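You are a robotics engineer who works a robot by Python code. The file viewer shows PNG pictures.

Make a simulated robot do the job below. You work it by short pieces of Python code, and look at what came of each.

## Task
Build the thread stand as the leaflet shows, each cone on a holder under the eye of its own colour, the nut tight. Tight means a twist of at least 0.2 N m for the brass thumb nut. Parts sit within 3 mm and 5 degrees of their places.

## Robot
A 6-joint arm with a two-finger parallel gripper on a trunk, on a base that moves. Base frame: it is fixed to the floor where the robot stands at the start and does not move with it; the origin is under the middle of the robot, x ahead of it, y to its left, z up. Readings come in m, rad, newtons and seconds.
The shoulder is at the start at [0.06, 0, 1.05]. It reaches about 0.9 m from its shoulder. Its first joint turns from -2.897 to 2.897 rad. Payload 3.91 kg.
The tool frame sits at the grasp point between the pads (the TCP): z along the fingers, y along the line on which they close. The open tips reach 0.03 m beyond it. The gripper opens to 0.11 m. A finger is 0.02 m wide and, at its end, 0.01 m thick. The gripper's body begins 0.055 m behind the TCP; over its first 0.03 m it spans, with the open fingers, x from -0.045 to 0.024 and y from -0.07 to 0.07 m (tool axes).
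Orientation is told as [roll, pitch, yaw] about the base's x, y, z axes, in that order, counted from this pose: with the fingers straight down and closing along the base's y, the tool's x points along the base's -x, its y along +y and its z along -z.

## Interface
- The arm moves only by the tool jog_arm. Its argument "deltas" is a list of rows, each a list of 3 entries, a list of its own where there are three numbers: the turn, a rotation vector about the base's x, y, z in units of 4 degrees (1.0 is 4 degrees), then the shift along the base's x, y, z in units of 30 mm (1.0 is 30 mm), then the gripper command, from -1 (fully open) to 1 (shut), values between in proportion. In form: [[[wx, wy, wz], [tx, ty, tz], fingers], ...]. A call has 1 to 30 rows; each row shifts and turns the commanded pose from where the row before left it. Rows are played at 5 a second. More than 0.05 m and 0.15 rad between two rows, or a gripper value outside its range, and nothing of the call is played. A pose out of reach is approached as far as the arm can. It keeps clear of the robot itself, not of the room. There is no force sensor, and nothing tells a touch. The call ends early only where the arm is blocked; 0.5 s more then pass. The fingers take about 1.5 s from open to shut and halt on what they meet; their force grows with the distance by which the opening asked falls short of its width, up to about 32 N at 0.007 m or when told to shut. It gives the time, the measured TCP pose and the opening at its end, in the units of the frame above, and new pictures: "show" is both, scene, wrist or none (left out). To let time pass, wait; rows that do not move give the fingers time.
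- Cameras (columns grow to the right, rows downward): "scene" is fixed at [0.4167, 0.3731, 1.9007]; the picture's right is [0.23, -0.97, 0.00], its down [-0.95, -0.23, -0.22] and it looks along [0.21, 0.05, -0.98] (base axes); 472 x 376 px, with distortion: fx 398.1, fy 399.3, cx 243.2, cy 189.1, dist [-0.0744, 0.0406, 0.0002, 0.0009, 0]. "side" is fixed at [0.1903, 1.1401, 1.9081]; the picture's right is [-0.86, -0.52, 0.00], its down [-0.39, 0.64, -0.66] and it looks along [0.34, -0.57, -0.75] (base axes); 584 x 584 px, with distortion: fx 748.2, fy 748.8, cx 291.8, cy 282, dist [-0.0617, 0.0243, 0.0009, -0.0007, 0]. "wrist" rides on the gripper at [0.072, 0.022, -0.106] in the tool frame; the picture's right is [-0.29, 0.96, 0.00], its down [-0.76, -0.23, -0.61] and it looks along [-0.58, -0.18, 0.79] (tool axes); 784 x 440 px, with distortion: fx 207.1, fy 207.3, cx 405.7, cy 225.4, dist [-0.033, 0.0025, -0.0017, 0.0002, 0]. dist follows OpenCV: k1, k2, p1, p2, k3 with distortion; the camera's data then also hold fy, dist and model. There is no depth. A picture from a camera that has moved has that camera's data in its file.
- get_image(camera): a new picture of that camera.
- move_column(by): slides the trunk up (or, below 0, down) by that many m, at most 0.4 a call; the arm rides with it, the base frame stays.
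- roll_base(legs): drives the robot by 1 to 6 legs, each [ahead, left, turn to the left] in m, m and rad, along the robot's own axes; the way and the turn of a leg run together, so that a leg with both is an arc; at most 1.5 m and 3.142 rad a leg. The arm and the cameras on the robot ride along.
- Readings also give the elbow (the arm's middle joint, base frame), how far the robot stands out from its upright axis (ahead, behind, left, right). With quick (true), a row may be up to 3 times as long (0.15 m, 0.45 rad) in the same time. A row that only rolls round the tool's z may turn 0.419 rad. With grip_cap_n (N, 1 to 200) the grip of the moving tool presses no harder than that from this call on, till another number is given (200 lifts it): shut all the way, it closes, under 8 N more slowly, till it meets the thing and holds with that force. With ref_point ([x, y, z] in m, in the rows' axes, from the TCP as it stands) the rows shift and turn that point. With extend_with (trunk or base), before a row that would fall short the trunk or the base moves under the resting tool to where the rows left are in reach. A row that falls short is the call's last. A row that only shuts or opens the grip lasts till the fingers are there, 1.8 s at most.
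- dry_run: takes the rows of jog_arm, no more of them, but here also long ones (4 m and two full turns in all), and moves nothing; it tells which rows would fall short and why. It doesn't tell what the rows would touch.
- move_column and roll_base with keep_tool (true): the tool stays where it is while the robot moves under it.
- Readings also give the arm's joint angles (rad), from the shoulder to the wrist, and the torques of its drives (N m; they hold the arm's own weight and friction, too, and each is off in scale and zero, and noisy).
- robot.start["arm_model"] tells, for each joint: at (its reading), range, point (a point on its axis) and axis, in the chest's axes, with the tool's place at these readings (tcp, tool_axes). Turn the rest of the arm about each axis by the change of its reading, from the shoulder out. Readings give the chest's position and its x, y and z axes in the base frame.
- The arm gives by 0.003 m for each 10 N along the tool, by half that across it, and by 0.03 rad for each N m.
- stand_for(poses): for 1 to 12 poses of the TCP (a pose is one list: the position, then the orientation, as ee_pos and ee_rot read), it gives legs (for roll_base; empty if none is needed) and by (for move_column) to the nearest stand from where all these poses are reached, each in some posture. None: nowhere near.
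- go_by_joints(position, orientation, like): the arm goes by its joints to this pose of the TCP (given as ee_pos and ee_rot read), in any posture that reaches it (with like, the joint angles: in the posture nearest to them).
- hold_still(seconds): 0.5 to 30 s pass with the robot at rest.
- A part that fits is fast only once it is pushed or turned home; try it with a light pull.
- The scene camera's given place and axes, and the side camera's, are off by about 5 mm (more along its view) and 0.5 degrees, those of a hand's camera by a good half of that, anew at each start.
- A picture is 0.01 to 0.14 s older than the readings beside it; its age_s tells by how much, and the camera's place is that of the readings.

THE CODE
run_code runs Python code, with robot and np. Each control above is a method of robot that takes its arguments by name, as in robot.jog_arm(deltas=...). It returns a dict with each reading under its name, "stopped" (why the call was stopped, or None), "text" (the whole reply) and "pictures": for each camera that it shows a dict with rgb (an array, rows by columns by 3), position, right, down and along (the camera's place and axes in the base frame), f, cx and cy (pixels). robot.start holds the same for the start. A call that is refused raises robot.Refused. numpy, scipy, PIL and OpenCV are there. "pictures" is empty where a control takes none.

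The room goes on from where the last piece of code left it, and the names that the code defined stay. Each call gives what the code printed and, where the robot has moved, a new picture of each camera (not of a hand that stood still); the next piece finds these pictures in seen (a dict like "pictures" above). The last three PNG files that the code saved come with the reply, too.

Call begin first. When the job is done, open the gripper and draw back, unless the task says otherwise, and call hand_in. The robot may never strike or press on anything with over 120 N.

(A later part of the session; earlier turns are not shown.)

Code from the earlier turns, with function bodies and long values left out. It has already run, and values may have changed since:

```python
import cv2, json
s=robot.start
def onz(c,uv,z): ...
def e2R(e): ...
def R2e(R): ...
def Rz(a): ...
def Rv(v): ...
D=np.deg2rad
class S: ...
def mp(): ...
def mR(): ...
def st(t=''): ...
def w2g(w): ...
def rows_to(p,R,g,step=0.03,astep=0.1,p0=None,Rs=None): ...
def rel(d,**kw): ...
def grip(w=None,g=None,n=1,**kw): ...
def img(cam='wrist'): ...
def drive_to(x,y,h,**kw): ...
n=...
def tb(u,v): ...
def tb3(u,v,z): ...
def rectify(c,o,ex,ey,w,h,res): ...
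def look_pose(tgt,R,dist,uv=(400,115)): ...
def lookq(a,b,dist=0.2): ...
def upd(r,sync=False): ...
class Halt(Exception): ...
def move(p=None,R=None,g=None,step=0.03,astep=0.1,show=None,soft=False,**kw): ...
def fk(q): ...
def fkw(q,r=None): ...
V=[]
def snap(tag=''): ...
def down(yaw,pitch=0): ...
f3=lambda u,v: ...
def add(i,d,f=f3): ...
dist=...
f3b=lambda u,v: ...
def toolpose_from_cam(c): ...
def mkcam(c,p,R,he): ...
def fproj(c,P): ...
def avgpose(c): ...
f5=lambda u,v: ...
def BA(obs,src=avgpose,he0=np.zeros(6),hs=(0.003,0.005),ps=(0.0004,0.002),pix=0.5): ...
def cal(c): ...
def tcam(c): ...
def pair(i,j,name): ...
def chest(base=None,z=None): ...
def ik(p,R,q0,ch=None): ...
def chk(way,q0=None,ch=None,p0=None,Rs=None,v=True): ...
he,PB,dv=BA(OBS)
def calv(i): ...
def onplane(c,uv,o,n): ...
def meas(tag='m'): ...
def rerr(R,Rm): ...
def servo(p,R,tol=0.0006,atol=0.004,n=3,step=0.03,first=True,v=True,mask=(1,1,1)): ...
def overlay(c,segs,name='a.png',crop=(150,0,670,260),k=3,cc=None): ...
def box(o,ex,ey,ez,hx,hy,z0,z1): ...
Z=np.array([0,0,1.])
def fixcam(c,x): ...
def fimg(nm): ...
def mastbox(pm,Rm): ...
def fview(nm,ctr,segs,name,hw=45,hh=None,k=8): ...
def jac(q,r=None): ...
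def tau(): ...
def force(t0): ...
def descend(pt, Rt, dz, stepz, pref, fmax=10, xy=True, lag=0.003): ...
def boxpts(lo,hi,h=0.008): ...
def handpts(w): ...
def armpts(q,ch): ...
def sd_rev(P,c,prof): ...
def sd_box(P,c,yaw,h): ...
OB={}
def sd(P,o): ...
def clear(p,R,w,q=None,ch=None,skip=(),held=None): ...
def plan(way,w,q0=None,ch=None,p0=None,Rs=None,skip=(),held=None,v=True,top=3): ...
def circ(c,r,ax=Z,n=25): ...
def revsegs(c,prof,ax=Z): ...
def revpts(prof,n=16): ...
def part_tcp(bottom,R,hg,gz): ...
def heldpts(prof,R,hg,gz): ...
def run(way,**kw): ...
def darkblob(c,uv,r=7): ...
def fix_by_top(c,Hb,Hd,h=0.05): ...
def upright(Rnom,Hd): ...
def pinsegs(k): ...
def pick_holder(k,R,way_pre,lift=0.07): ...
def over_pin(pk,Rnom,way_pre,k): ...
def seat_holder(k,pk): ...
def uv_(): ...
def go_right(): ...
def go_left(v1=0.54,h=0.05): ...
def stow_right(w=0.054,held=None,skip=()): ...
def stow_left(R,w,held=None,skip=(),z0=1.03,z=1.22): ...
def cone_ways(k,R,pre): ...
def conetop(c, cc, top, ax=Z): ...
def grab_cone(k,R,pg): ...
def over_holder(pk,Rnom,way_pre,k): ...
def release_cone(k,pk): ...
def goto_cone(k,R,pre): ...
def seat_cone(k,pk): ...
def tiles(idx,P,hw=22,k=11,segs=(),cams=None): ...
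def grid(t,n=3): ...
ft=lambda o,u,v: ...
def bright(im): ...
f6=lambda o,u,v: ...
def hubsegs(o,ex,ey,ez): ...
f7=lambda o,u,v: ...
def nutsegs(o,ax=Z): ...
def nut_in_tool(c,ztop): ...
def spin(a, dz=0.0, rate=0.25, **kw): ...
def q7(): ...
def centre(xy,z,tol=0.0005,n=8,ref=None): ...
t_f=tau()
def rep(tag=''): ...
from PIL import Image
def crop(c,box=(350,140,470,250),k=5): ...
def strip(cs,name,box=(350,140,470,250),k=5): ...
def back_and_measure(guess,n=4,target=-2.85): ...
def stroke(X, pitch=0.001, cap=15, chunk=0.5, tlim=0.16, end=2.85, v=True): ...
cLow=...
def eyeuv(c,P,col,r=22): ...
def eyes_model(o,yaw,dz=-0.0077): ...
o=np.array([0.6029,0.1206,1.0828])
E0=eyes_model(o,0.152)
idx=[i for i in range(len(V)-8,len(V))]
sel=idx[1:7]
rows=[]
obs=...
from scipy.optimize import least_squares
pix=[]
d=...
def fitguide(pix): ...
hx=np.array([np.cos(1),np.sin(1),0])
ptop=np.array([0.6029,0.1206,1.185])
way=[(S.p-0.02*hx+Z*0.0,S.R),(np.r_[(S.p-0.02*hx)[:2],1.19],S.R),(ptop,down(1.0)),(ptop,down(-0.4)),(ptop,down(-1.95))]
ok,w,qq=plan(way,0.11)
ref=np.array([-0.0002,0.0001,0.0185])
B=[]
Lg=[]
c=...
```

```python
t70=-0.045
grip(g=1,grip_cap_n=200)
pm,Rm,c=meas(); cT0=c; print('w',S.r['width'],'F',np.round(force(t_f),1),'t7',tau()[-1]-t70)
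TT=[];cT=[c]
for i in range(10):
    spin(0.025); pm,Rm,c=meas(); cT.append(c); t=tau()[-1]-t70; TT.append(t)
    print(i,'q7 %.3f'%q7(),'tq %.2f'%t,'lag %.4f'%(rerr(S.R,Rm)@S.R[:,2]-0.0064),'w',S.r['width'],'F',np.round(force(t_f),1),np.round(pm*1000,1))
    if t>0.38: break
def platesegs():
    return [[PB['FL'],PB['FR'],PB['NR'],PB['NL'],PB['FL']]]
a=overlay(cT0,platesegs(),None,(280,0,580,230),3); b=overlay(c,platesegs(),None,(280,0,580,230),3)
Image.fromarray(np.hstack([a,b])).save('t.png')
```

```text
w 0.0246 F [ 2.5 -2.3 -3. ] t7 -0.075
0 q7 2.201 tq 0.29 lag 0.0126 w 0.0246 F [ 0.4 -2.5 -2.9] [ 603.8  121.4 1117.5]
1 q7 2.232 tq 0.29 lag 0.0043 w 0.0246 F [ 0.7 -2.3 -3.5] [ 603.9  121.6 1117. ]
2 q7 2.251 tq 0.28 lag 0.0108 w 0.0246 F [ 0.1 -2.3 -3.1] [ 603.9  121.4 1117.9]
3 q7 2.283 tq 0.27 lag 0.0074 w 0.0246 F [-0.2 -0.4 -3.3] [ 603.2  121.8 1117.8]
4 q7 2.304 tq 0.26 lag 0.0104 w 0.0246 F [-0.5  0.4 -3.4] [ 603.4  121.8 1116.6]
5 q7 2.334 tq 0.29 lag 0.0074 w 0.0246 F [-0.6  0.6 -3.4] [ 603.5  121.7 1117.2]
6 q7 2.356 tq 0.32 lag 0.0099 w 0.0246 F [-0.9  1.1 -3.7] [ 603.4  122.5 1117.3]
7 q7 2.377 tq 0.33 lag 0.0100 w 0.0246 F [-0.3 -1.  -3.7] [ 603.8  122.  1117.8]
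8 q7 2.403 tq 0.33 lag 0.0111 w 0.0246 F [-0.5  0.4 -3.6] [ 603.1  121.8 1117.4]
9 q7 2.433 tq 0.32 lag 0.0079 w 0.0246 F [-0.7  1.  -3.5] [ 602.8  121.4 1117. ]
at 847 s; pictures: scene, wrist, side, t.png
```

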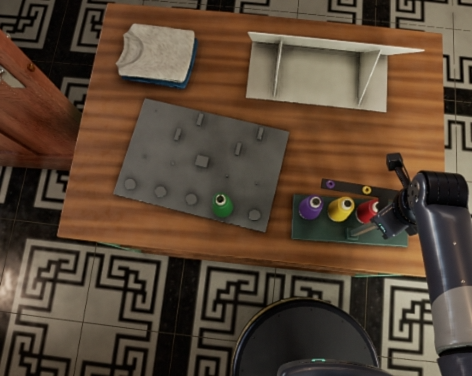

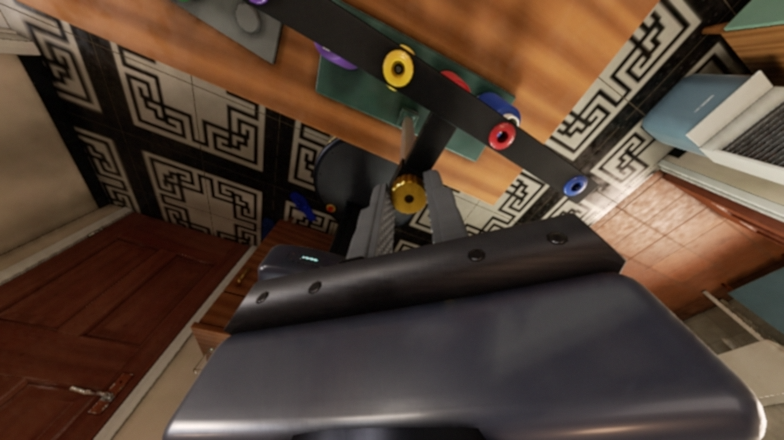

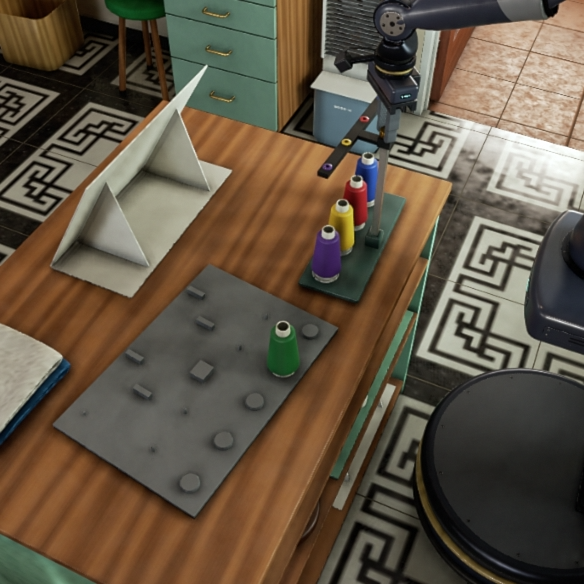

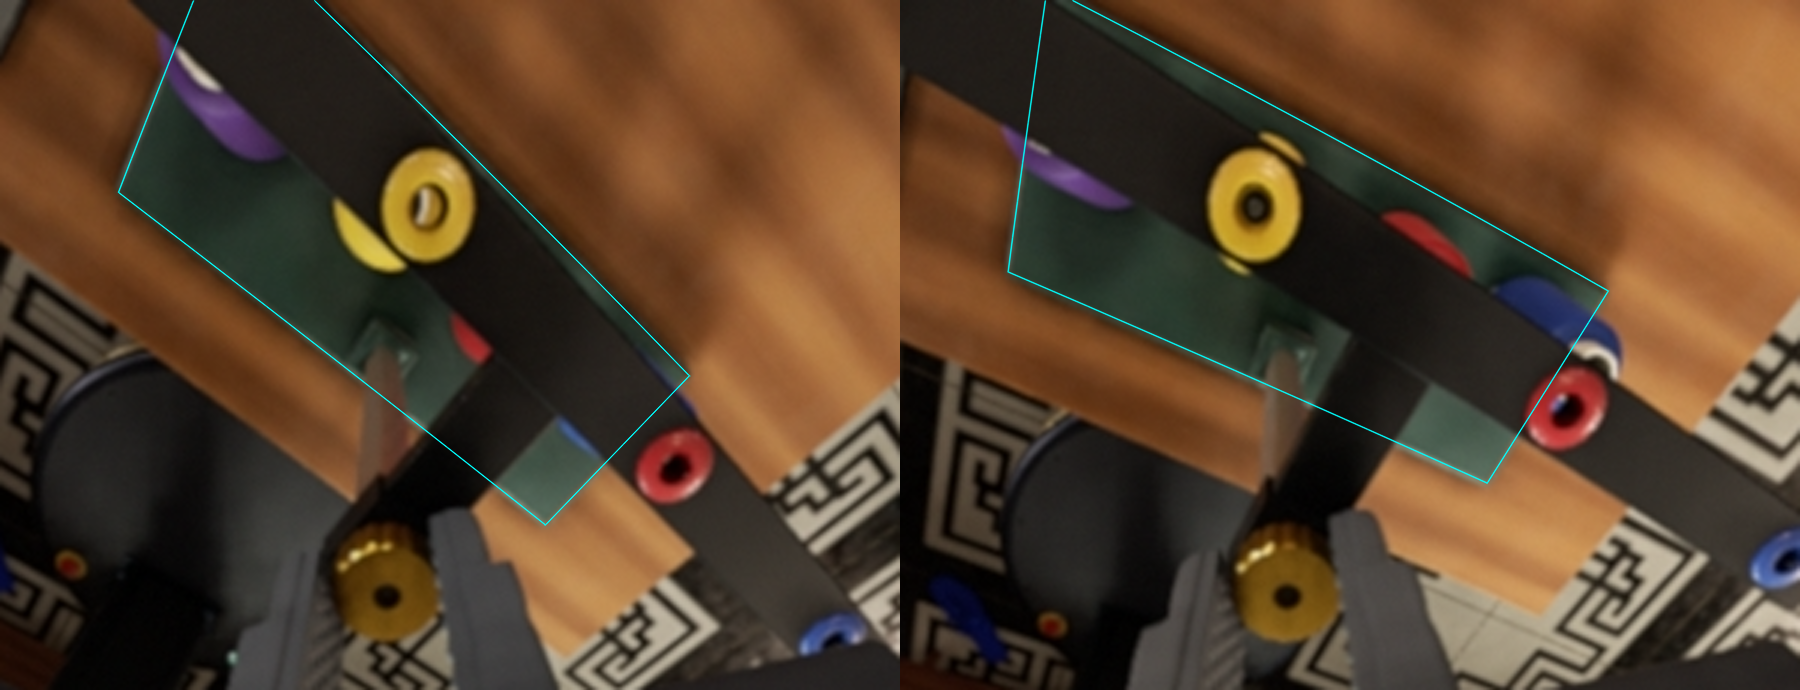

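```python
def eyefind(c,P,col):
    cc=cal(c); uv=fproj(cc,P)[0]
    if not(30<uv[0]<754 and 18<uv[1]<420): return None
    hsv=cv2.cvtColor(c['rgb'],cv2.COLOR_RGB2HSV); H,Sa,Va=[hsv[...,i].astype(int) for i in range(3)]
    ring=fproj(cc,np.array(circ(P,0.0085,Z)))
    return uv
def eyeshow(cs,x,name='eyes.png'):
    Rg=Rz(0.152)@Rv(x[3:6]); oo=o+x[:3]; rows=[]
    for k,y in zip(['purple','yellow','red','blue'],[0.1172,0.039,-0.039,-0.1172]):
        P=oo+Rg@np.array([0.0605,y,-0.0077]); row=[]
        for c in cs:
            cc=cal(c); u,v=np.round(fproj(cc,P)[0]).astype(int); hw=22
            if hw<u<784-hw and hw<v<440-hw: row.append(overlay(c,[[P],circ(P,0.0085,Rg[:,2])],None,(u-hw,v-hw,u+hw,v+hw),5,cc=cc))
            else: row.append(np.zeros((220,220,3),np.uint8))
        rows.append(np.hstack(row))
    Image.fromarray(np.vstack(rows)).save(name)
def autoguide(cs,x0,use=('purple','yellow','red','blue'),v=True):
    # match a ring template (colourful ring, dark bar round it) for each eye
    pix=[]; Rg=Rz(0.152)@Rv(x0[3:6]); oo=o+x0[:3]
    for c in cs:
        cc=cal(c); im=c['rgb'].astype(np.float32); mx=im.max(2)
        for k,y in zip(['purple','yellow','red','blue'],[0.1172,0.039,-0.039,-0.1172]):
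            if k not in use: continue
            P=oo+Rg@np.array([0.0605,y,-0.0077]); uv=fproj(cc,P)[0]
            if not(25<uv[0]<759 and 20<uv[1]<420): continue
            if uv[1]>280-(uv[0]-260)*0.205-14 and 215<uv[0]<640: continue
            if 340<uv[0]<480 and uv[1]>160: continue
            th=np.linspace(0,2*np.pi,32,endpoint=False)
            def rg(r): return fproj(cc,P+r*(np.outer(np.cos(th),Rg[:,0])+np.outer(np.sin(th),Rg[:,1])))
            A=np.vstack([rg(0.0055),rg(0.0072)]); Bo=rg(0.0102)
            from scipy.ndimage import map_coordinates as mc
            best=None
            for du in np.arange(-9,9.1,0.25):
                for dv in np.arange(-9,9.1,0.25):
                    if (du*4)%2 or (dv*4)%2: continue
                    a=mc(mx,[A[:,1]+dv,A[:,0]+du],order=1); b=mc(mx,[Bo[:,1]+dv,Bo[:,0]+du],order=1)
                    s=np.minimum(a,110).mean()-np.minimum(b,110).mean()
                    if best is None or s>best[0]: best=(s,du,dv)
            if best[0]>25: pix.append((k,cc,uv+best[1:]))
            if v: print(k,np.round(best,1),end=' | ')
    if v: print()
    return fitguide(pix)
cHeld=c
spin(-0.008)
grip(0.04,n=2); cs=[meas()[2]]
for a in (0.4,):
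    spin(a); cs.append(meas()[2])
for a in (-1.2,-0.8,-0.8,-0.8,-0.8):
    spin(a,rate=0.35); cs.append(meas()[2])
x0=np.r_[0,0,0,0,0,D(-4)]
print('held'); autoguide([cHeld],x0)
print('free'); xg=autoguide(cs,x0)
eyeshow(cs,xg)
```

```text
held
yellow [78.7  1.   4.5] | red [54.3 -0.5  5. ] | blue [41.5 -3.   5.5] | 
shift [-1.84 -0.51  0.26] rot deg [-0.42  0.52 -5.04] rms 0.73
free
yellow [73.6  1.   4.5] | red [51.7 -0.5  4.5] | blue [41.7 -2.5  5. ] | purple [67.  -0.5 -3. ] | yellow [85.6  1.  -0.5] | red [58.6  1.   3.5] | blue [47.9  0.5  4. ] | yellow [70.6  0.   3.5] | red [45.5 -1.5  2.5] | purple [66.9 -1.   3. ] | yellow [50.7 -2.   1.5] | red [32.3 -1.  -3. ] | blue [57.  -1.5 -3. ] | red [45.   0.5 -2. ] | 
shift [-1.07 -0.37  0.13] rot deg [ 0.02 -0.48 -4.94] rms 0.9
at 854 s; pictures: scene, wrist, side, eyes.png
```

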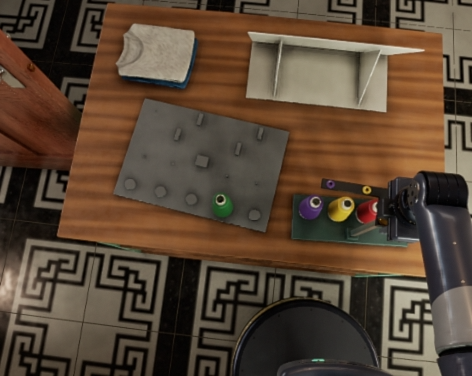

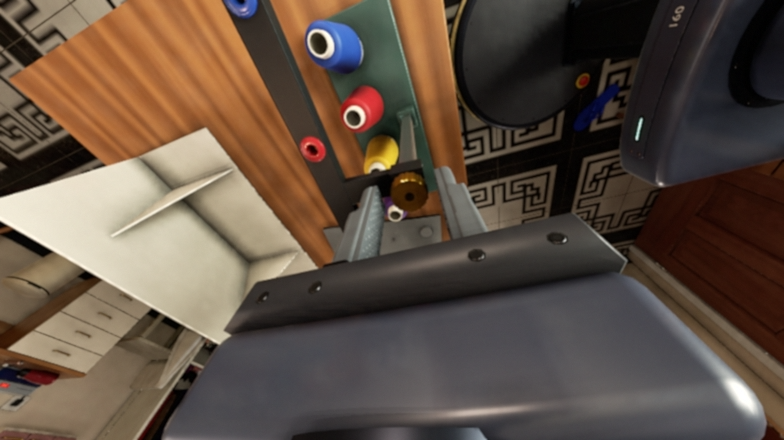

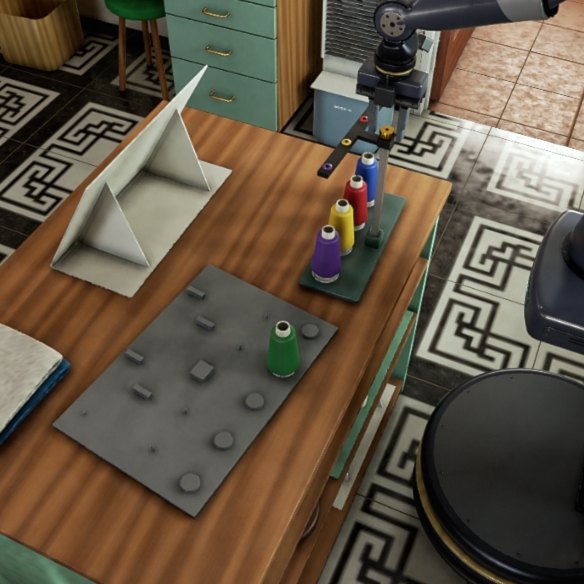

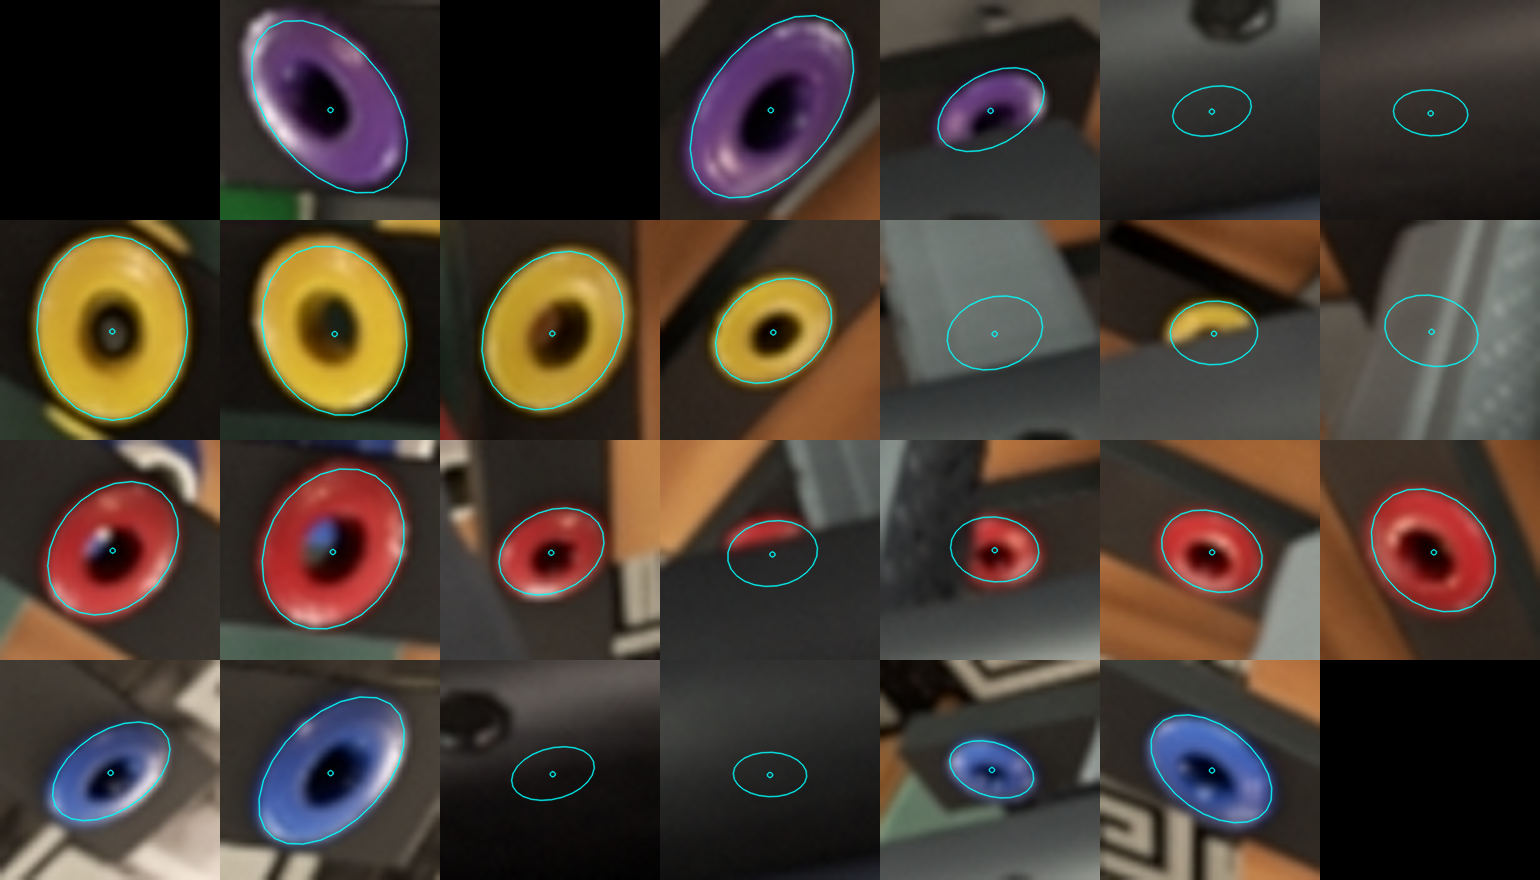

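```python
ims=[]
for c in cT[:11:2]:
    im=cv2.resize(c['rgb'][166:220,382:436],None,fx=10,fy=10,interpolation=cv2.INTER_CUBIC); ims.append(bright(im))
Image.fromarray(np.vstack([np.hstack(ims[:3]),np.hstack(ims[3:6])])).save('ribs.png')
for i,c in enumerate(cT):
    print(i,round(c['q'][6],3),end=' '); autoguide([c],np.r_[0,0,0,0,0,D(-3.8)],use=('yellow','red','blue'),v=False)
```

```text
0 2.19 shift [-0.19  0.37  0.02] rot deg [ 0.65 -1.38 -3.34] rms 0.21
1 2.201 shift [-0.3   0.32  0.03] rot deg [-0.17 -0.96 -3.41] rms 0.21
2 2.232 shift [-0.34  0.6   0.05] rot deg [ 1.38 -0.99 -4.17] rms 0.34
3 2.251 shift [-0.41  0.44  0.04] rot deg [ 0.31 -1.59 -4.25] rms 0.29
4 2.283 shift [-0.83  0.66  0.08] rot deg [-0.16 -0.87 -4.26] rms 0.44
5 2.304 shift [-0.53  0.75  0.06] rot deg [-0.13  0.06 -4.62] rms 0.44
6 2.334 shift [-0.56  0.75  0.06] rot deg [-0.15 -0.42 -4.86] rms 0.41
7 2.356 shift [-0.54  1.1   0.06] rot deg [-0.2   0.06 -5.15] rms 0.5
8 2.377 shift [-0.41  0.68  0.04] rot deg [ 0.03 -1.35 -5.38] rms 0.38
9 2.403 shift [-0.9   0.92  0.09] rot deg [-0.1  -0.82 -5.83] rms 0.59
10 2.433 shift [-1.83 -0.54  0.27] rot deg [-0.6   0.74 -5.  ] rms 0.72
at 854 s; pictures: ribs.png
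```

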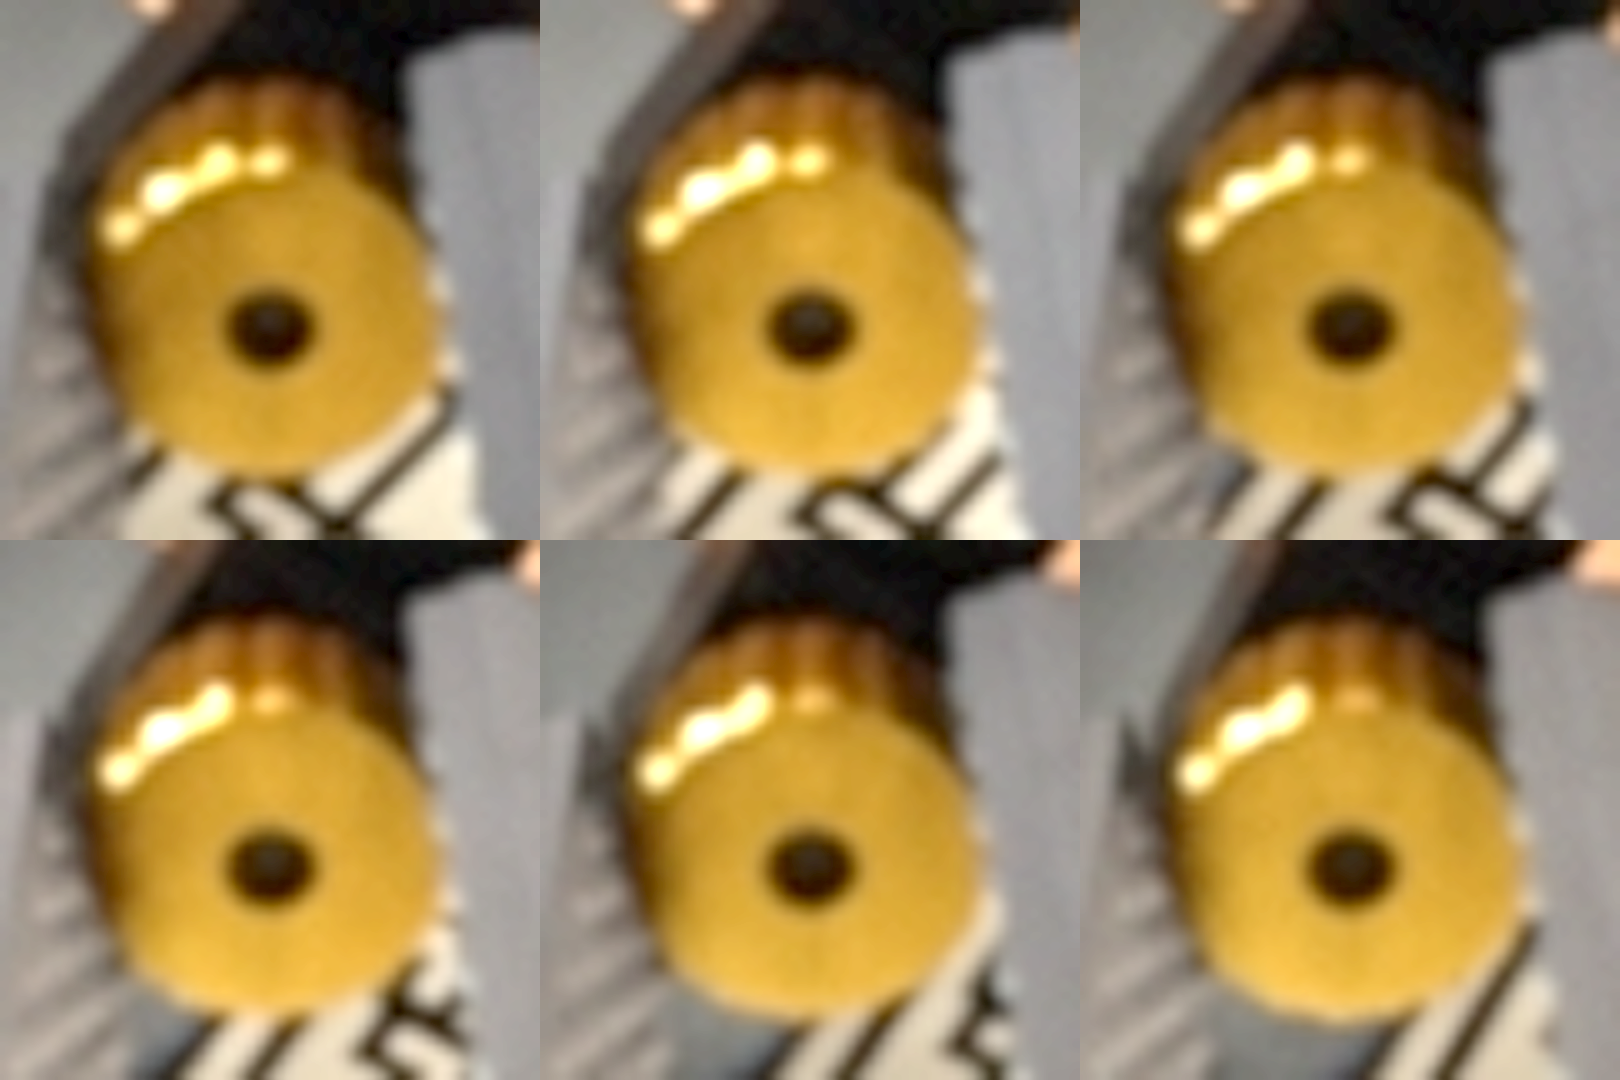

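```python
from scipy.ndimage import map_coordinates as mc, gaussian_filter1d as gf
import matplotlib
def faceprof(c,ctr,z0,z1,half=0.022):
    cc=cal(c); d=np.r_[ctr[:2]-cc['position'][:2],0]; dist=np.linalg.norm(d); d/=dist; n=np.cross(Z,d)
    s=np.arange(-half,half,0.00005); zs=np.linspace(z0,z1,40); g=c['rgb'].astype(float)
    P=np.array([[ [*(ctr[:2]+n[:2]*x),z] for x in s] for z in zs]); uv=fproj(cc,P.reshape(-1,3))
    im=np.stack([mc(g[...,k],[uv[:,1],uv[:,0]],order=3).reshape(len(zs),len(s)) for k in range(3)],-1)
    return s,im,d,n,dist
def edges_model(h,yaw,d,n,dist,off=0):
    out=[]
    for a,b in ((1,1),(1,-1),(-1,1),(-1,-1)):
        p=Rz(yaw)@np.array([a*h,b*h,0]); out.append(((p@n+off)*dist/(dist+p@d),p@d))
    out.sort(key=lambda x:x[1]); return np.sort([x[0] for x in out[:3]])
s,im,d,n,dist=faceprof(cLow,o,1.02,1.058); s2,im2,_,_,_=faceprof(cLow,o,1.068,1.079)
Image.fromarray(bright(np.clip(np.vstack([np.repeat(im2[::-1],3,0),np.repeat(im[::-1],6,0)]),0,255))).save('prof.png')
for nm,I,h in (('mast',im,0.007),('hub',im2,0.0112)):
    pr=I.mean(0); gr=np.linalg.norm(gf(pr,4,axis=0,order=1),axis=1)
    from scipy.signal import find_peaks
    pk=find_peaks(gr,height=0.15)[0]; print(nm,[(round(s[i]*1000,2),round(gr[i],2)) for i in pk])
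    for y in (0,-2.7,-5): print('  ',y,np.round(edges_model(h,0.152+D(y),d,n,dist)*1000,2))
```

```text
Traceback (most recent call last):
  File "code100", line 2, in <module>
    import matplotlib
ModuleNotFoundError: No module named 'matplotlib'
at 854 s; pictures: none, as the robot has not moved
```

```python
from scipy.ndimage import map_coordinates as mc, gaussian_filter1d as gf
from scipy.signal import find_peaks
def faceprof(c,ctr,z0,z1,half=0.022):
    cc=cal(c); d=np.r_[ctr[:2]-cc['position'][:2],0]; dist=np.linalg.norm(d); d/=dist; n=np.cross(Z,d)
    s=np.arange(-half,half,0.00005); zs=np.linspace(z0,z1,40); g=c['rgb'].astype(float)
    P=np.array([[ [*(ctr[:2]+n[:2]*x),z] for x in s] for z in zs]); uv=fproj(cc,P.reshape(-1,3))
    im=np.stack([mc(g[...,k],[uv[:,1],uv[:,0]],order=3).reshape(len(zs),len(s)) for k in range(3)],-1)
    return s,im,d,n,dist
def edges_model(h,yaw,d,n,dist,off=0):
    out=[]
    for a,b in ((1,1),(1,-1),(-1,1),(-1,-1)):
        p=Rz(yaw)@np.array([a*h,b*h,0]); out.append(((p@n+off)*dist/(dist+p@d),p@d))
    out.sort(key=lambda x:x[1]); return np.sort([x[0] for x in out[:3]])
def mastyaw(c,name='prof.png'):
    s,im,d,n,dist=faceprof(c,o,1.02,1.058); s2,im2,_,_,_=faceprof(c,o,1.068,1.079)
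    Image.fromarray(bright(np.clip(np.vstack([np.repeat(im2[::-1],3,0),np.repeat(im[::-1],6,0)]),0,255))).save(name)
    for nm,I,h in (('mast',im,0.007),('hub',im2,0.0112)):
        pr=I.mean(0); gr=np.linalg.norm(gf(pr,4,axis=0,order=1),axis=1)
        pk=find_peaks(gr,height=0.15)[0]; print(nm,[(round(float(s[i])*1000,2),round(float(gr[i]),2)) for i in pk])
        for y in (0,-2.7,-5):
            e=edges_model(h,0.152+D(y),d,n,dist); print('  ',y,np.round(e*1000,2),'ratio %.3f'%((e[1]-e[0])/(e[2]-e[0])))
mastyaw(cLow)
```

```text
mast [(-21.7, 0.41), (-18.75, 0.32), (-15.8, 0.54), (-12.9, 0.55), (-10.05, 1.34), (-9.7, 1.31), (-6.9, 0.45), (-3.85, 0.46), (-1.25, 1.66), (0.75, 3.07), (2.2, 0.34), (5.2, 0.42), (8.3, 0.45), (11.45, 0.48), (14.5, 0.24), (15.2, 0.18), (15.9, 0.17), (17.15, 0.21), (18.65, 0.3), (20.35, 0.51), (21.25, 0.32)]
   0 [-9.91  0.14  9.89] ratio 0.507
   -2.7 [-9.93  0.64  9.83] ratio 0.535
   -5 [-9.93  1.07  9.77] ratio 0.558
hub [(-20.2, 0.21), (-17.9, 0.76), (-16.85, 0.68), (0.5, 0.57), (16.35, 2.66), (17.45, 0.57), (19.2, 0.19)]
   0 [-15.86   0.23  15.81] ratio 0.508
   -2.7 [-15.93   1.09  15.69] ratio 0.538
   -5 [-15.96   1.81  15.56] ratio 0.564
at 854 s; pictures: prof.png
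```

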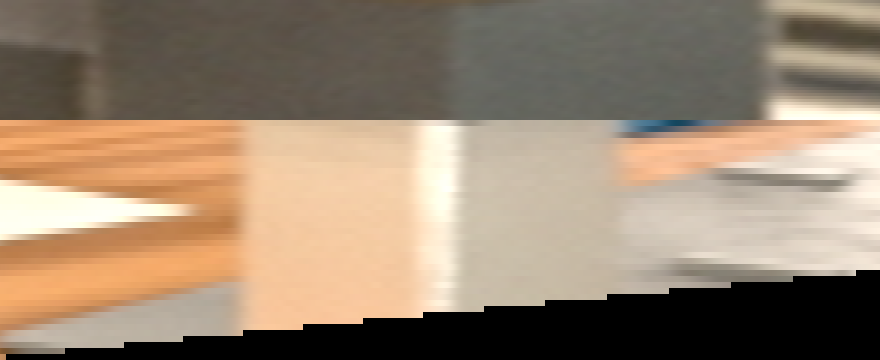

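```python
def guidept(x,u,v,z=-0.0077): return o+x[:3]+Rz(0.152)@Rv(x[3:6])@np.array([u,v,z])
def setOB(x):
    yw=0.152+x[5]
    OB['bar']=('box',guidept(x,0.0605,0,-0.0125),yw,[0.011,0.131,0.0055]); OB['stem']=('box',guidept(x,0.03,0,-0.013),yw,[0.02,0.009,0.005])
setOB(xg)
G=guidept(xg,0.0605,-0.078); yg=0.152+xg[5]; Rg_=down(yg-np.pi/2)
pG=np.r_[G[:2],1.093]
up=np.r_[S.p[:2],1.16]
way=[(up,S.R),(up,down(0.1)),(np.r_[G[:2],1.16],Rg_),(np.r_[G[:2],1.12],Rg_)]
ok,w,qq=plan(way,0.04); print(ok,w); plan([(pG,Rg_)],0.04,q0=qq,p0=way[-1][0],Rs=Rg_)
assert ok and w>0.004
run(way,step=0.02,astep=0.14)
pm,Rm,c=servo(way[-1][0],Rg_,tol=0.001,n=3,first=False)
def barsegs(x):
    return [[guidept(x,u,v,-0.0085) for u,v in ((0.0495,-0.131),(0.0715,-0.131),(0.0715,0.131),(0.0495,0.131),(0.0495,-0.131))]]+[circ(guidept(x,0.0605,v),0.0085,Z) for v in (0.1172,0.039,-0.039,-0.1172)]+nutsegs(o+Z*0.0154)
im=overlay(c,barsegs(xg),None,(220,0,620,280),3); Image.fromarray(bright(im)).save('bar.png')
```

```text
q [ 0.    0.4   1.41 -0.    1.32 -1.56] |q5|>1.26 lim 0.68 err 0.0000 [('finger-nut', 10), ('finger-stud', 20), ('finger-hub', 26)]
  q [ 0.    0.41  1.41 -0.    1.32  0.03] |q5|>1.32 lim 0.68 err 0.0000 [('finger-nut', 32), ('finger-stud', 39), ('finger-hub', 48)]
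  q [ 0.17  0.56  1.19 -0.    1.39  1.47] |q5|>1.33 lim 0.62 err 0.0000 [('finger-nut', 32), ('finger-stud', 37), ('finger-hub', 48)]
  q [ 0.17  0.59  1.26 -0.    1.29  1.47] |q5|>1.29 lim 0.67 err 0.0000 [('finger-bar', 17), ('finger-nut', 59), ('finger-hub', 60)]
True 0.0101749272515487
  q [ 0.17  0.62  1.3  -0.    1.22  1.47] |q5|>1.22 lim 0.76 err 0.0000 [('finger-bar', 9), ('finger-nut', 58), ('finger-hub', 58)]
  servo 0 [ 0.64  0.17 -1.59] [ 0.18 -0.07 -0.3 ]
  servo 1 [ 1.64 -0.24 -0.91] [ 0.19 -0.05 -0.31]
  servo 2 [ 0.57 -0.66  0.32] [-0.26 -0.29  0.24]
  servo 3 [-0.16 -0.02 -0.28] [0.04 0.33 0.13]
at 863 s; pictures: scene, wrist, side, bar.png
```

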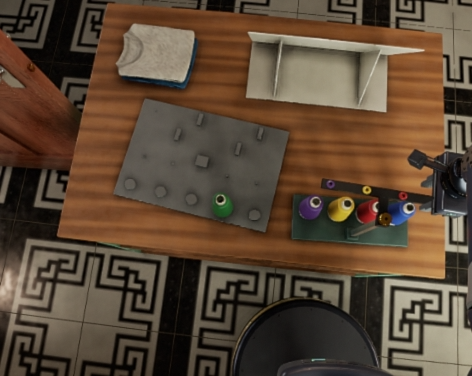

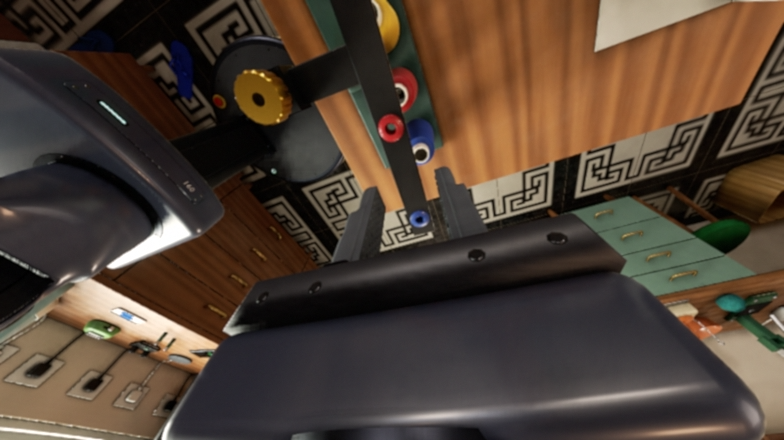

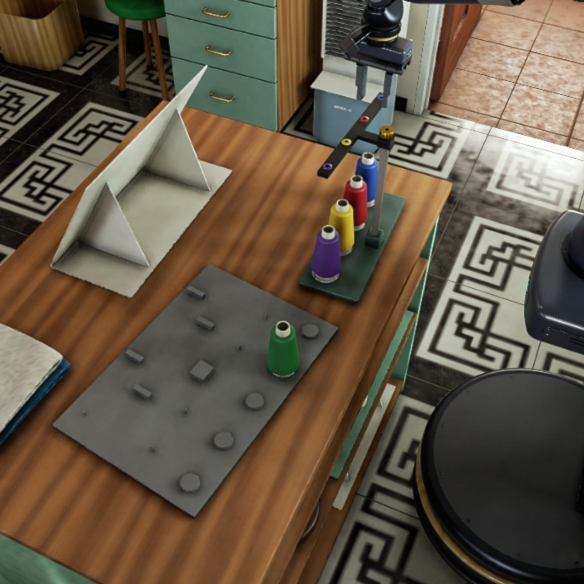

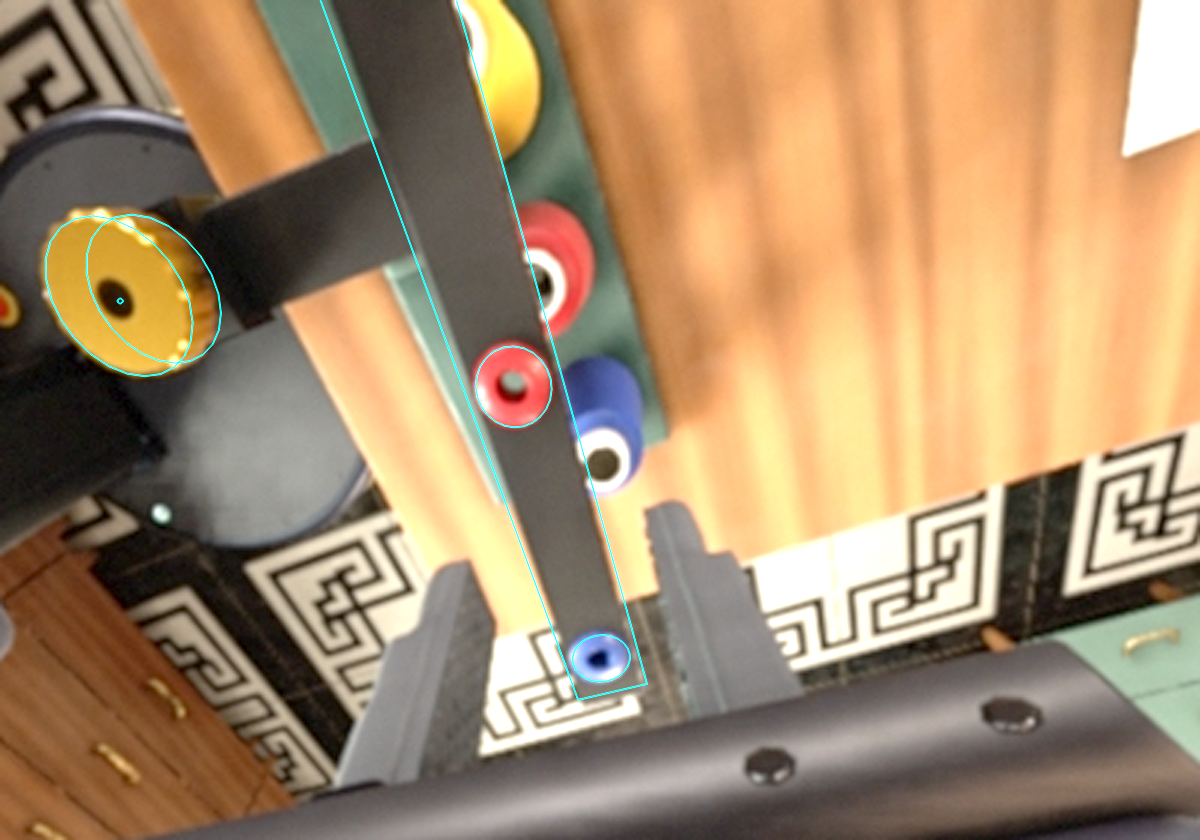

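```python
rel([0,0,-0.027],step=0.008)
pm,Rm,c=servo(pG,Rg_,tol=0.0007,n=3,first=False); cB0=c
t_b=tau()
grip(g=1,grip_cap_n=25)
pm,Rm,c=meas(); cB=[c]; print('w',S.r['width'],'F',np.round(force(t_b),1),'t7',round(tau()[-1]-t_b[-1],2))
ax0=o+xg[:3]*0.5
def arc(a):
    Ra=Rz(a); p=ax0+Ra@(S.p-ax0); move(p,Ra@S.R)
    pm,Rm,c=meas(); cB.append(c)
    print('F',np.round(force(t_b),1),'t7',round(tau()[-1]-t_b[-1],2),'w',S.r['width'],'nut',np.round(onz(cal(c),darkblob(c,fproj(cal(c),o+Z*0.0154)[0],11),1.0982)*1000,1))
    return c
for i in range(2): c=arc(D(1.25))
x1=xg.copy(); x1[5]+=D(2.5)
a=overlay(cB[0],barsegs(xg)+platesegs(),None,(170,0,500,260),2); b=overlay(c,barsegs(x1)+platesegs(),None,(170,0,500,260),2)
Image.fromarray(bright(np.hstack([a,b]))).save('bar.png')
```

```text
servo 0 [-0.47  1.47  0.61] [0.03 0.21 0.1 ]
  servo 1 [-0.16 -0.11 -0.72] [ 0.09  0.18 -0.34]
  servo 2 [-0.29 -0.22  0.34] [ 0.15 -0.28  0.17]
  servo 3 [ 0.63 -0.   -0.44] [0.13 0.13 0.18]
w 0.0188 F [ 0.  -1.8  1.8] t7 0.03
F [2.2 0.9 1.7] t7 -0.24 w 0.0188 nut [ 602.1  120.4 1098.2]
F [2.8 1.8 1.5] t7 -0.37 w 0.0189 nut [ 603.   121.  1098.2]
at 868 s; pictures: scene, wrist, side, bar.png
```

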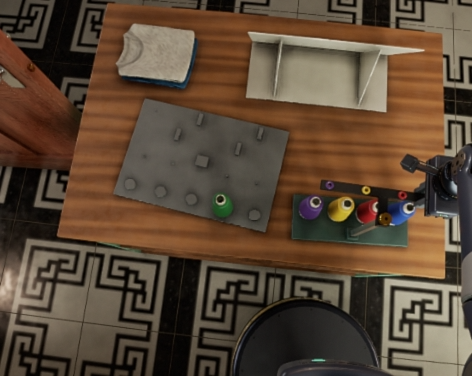

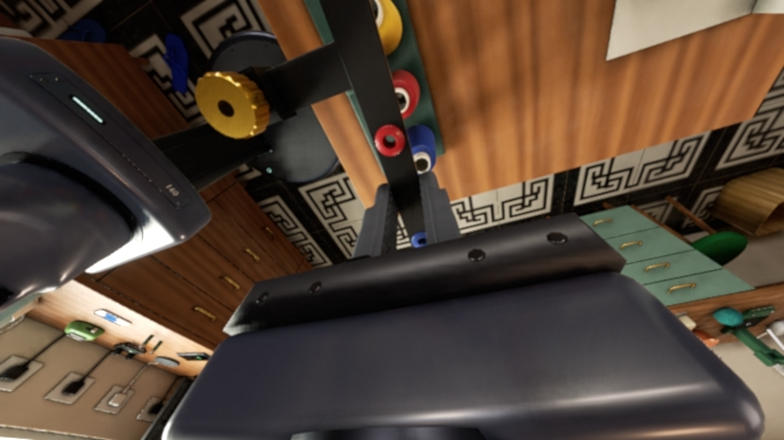

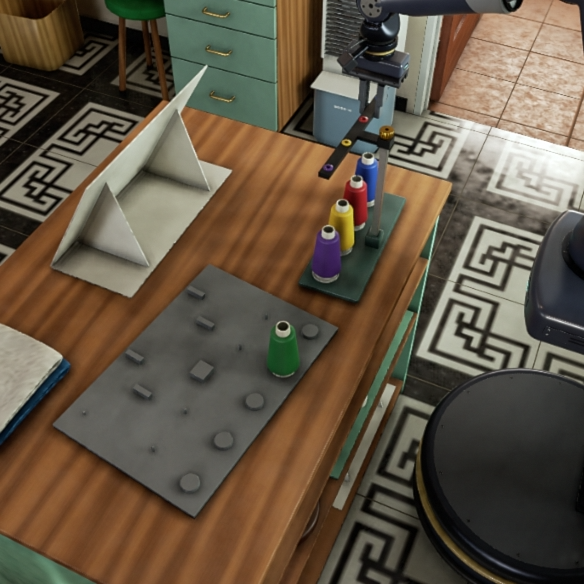

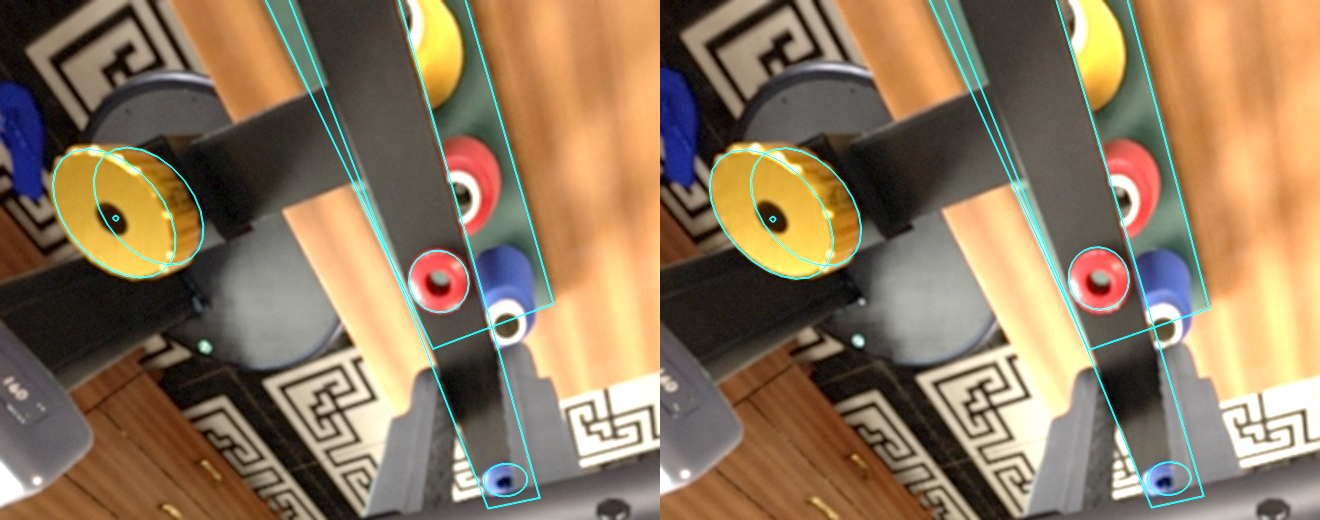

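```python
def stat(tag=''):
    pm,Rm,c=meas(); cB.append(c); F=force(t_b); r=pm-ax0; t7=-(tau()[-1]-t_b[-1])
    yw=np.arctan2(Rm[1,1],Rm[0,1]) # closing direction
    print(tag,'F',np.round(F,1),'Mz tool %.2f total %.2f'%(t7,t7+r[0]*F[1]-r[1]*F[0]),'w',S.r['width'],'tool yaw rel base %.2f'%np.rad2deg(yw-0.152),'pos ang %.2f'%np.rad2deg(np.arctan2(r[1],r[0])-0.152-np.arctan2(-0.078,0.0605)))
    return c
stat('now')
for i in range(2):
    upd(robot.hold_still(seconds=3)); c=stat('wait')
def nutzoom(cs,name,k=7):
    ims=[]
    for c in cs:
        cc=cal(c); ctr=onz(cc,darkblob(c,fproj(cc,o+Z*0.0154)[0],11),1.0982)
        g=np.linspace(-0.016,0.016,400); P=np.array([[[ctr[0]-b,ctr[1]-a,1.0982] for a in g] for b in g]).reshape(-1,3); uv=fproj(cc,P)
        ims.append(np.stack([mc(c['rgb'][...,j].astype(float),[uv[:,1],uv[:,0]],order=3).reshape(400,400) for j in range(3)],-1).clip(0,255).astype(np.uint8))
    Image.fromarray(np.hstack(ims)).save(name); return ims
ims=nutzoom([cB0,cB[0],cB[2],cB[-1]],'nz.png')
```

```text
now F [2.8 1.8 1.5] Mz tool 0.37 total 0.69 w 0.0189 tool yaw rel base -3.40 pos ang -3.25
wait F [ 0.8 -0.8  2. ] Mz tool -0.06 total -0.06 w 0.0188 tool yaw rel base -2.29 pos ang -2.28
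wait F [ 0.6 -0.8  1.9] Mz tool -0.04 total -0.06 w 0.0188 tool yaw rel base -2.30 pos ang -2.24
at 874 s; pictures: scene, wrist, side, nz.png
```

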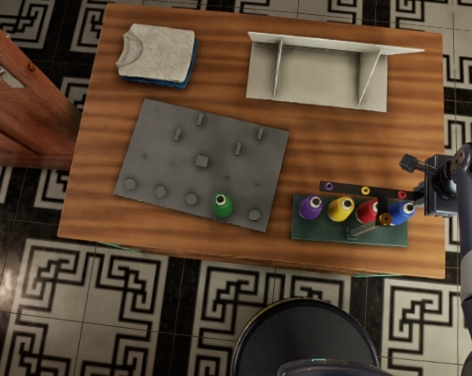

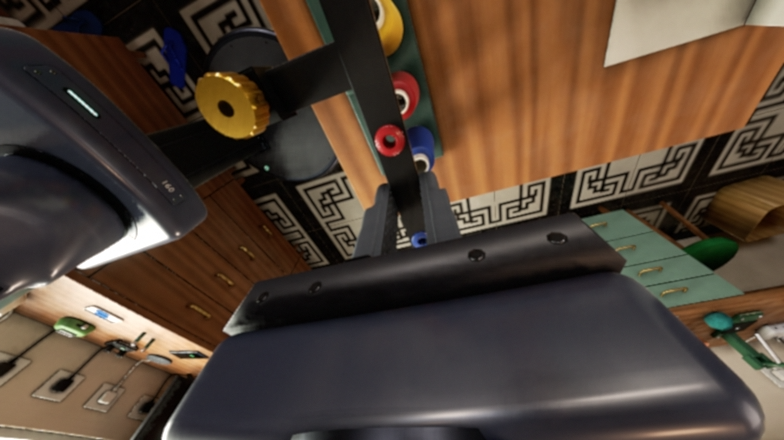

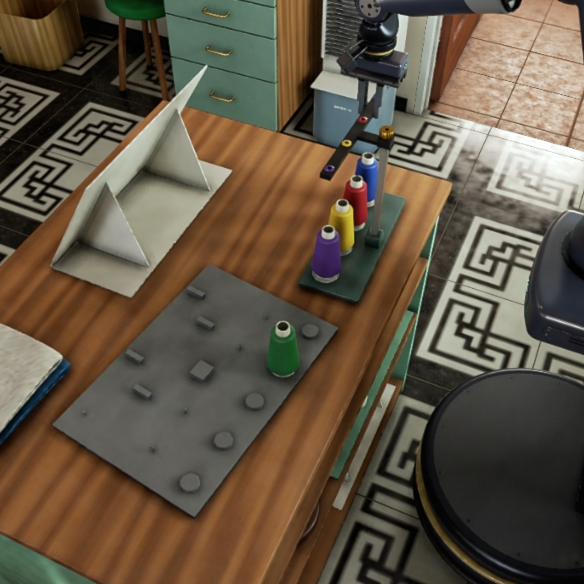

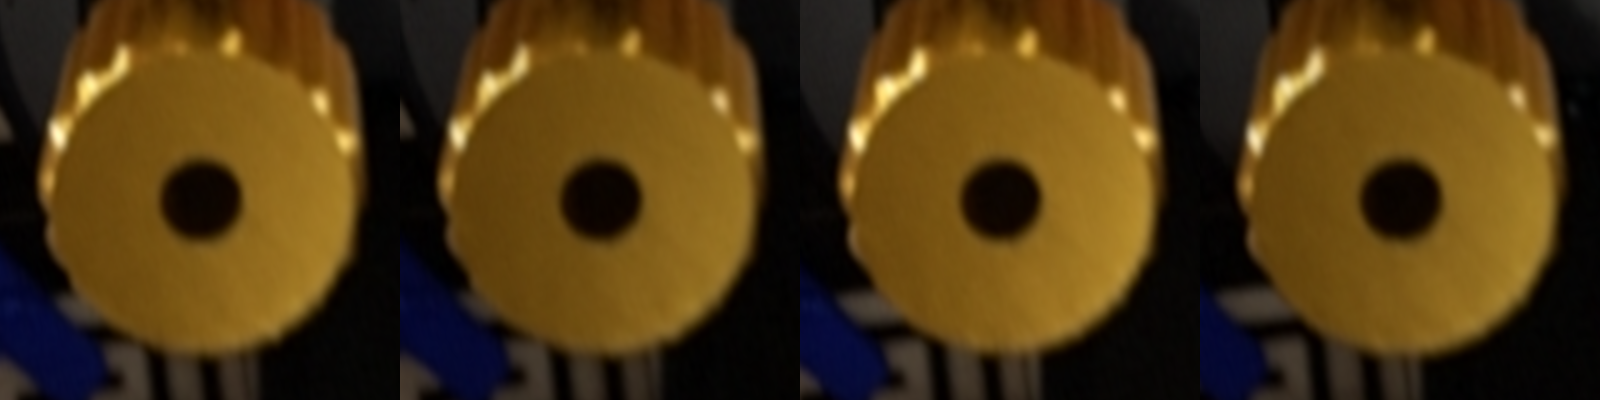

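```python
for i in range(4):
    Ra=Rz(D(0.6)); move(ax0+Ra@(S.p-ax0),Ra@S.R); stat('step'); upd(robot.hold_still(seconds=2)); c=stat('  rest')
x1=xg.copy(); x1[5]=0; x1[:3]*=0.5
a=overlay(cB[0],barsegs(xg)+platesegs(),None,(170,0,500,260),2); b=overlay(c,barsegs(x1)+platesegs(),None,(170,0,500,260),2)
Image.fromarray(bright(np.hstack([a,b]))).save('bar.png')
ims=nutzoom([cB0,cB[2],cB[5],cB[-1]],'nz.png')
```

```text
step F [ 2.6 -0.1  1.3] Mz tool 0.17 total 0.35 w 0.0188 tool yaw rel base -2.19 pos ang -1.99
  rest F [ 0.7 -0.9  2.1] Mz tool -0.04 total -0.05 w 0.0188 tool yaw rel base -1.80 pos ang -1.58
step F [ 1.4 -0.4  2.1] Mz tool 0.13 total 0.20 w 0.0188 tool yaw rel base -1.68 pos ang -1.34
  rest F [ 0.6 -0.9  2.1] Mz tool -0.03 total -0.05 w 0.0188 tool yaw rel base -1.35 pos ang -1.21
step F [2.4 0.  1.6] Mz tool 0.17 total 0.34 w 0.0188 tool yaw rel base -1.07 pos ang -0.97
  rest F [-0.7 -0.3  2. ] Mz tool 0.02 total -0.05 w 0.0188 tool yaw rel base -0.77 pos ang -0.92
step F [0.3 2.2 1.9] Mz tool 0.16 total 0.33 w 0.0188 tool yaw rel base -0.59 pos ang -0.42
  rest F [-0.4  0.1  1.9] Mz tool -0.05 total -0.07 w 0.0188 tool yaw rel base 0.00 pos ang 0.03
at 883 s; pictures: scene, wrist, side, bar.png, nz.png
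```

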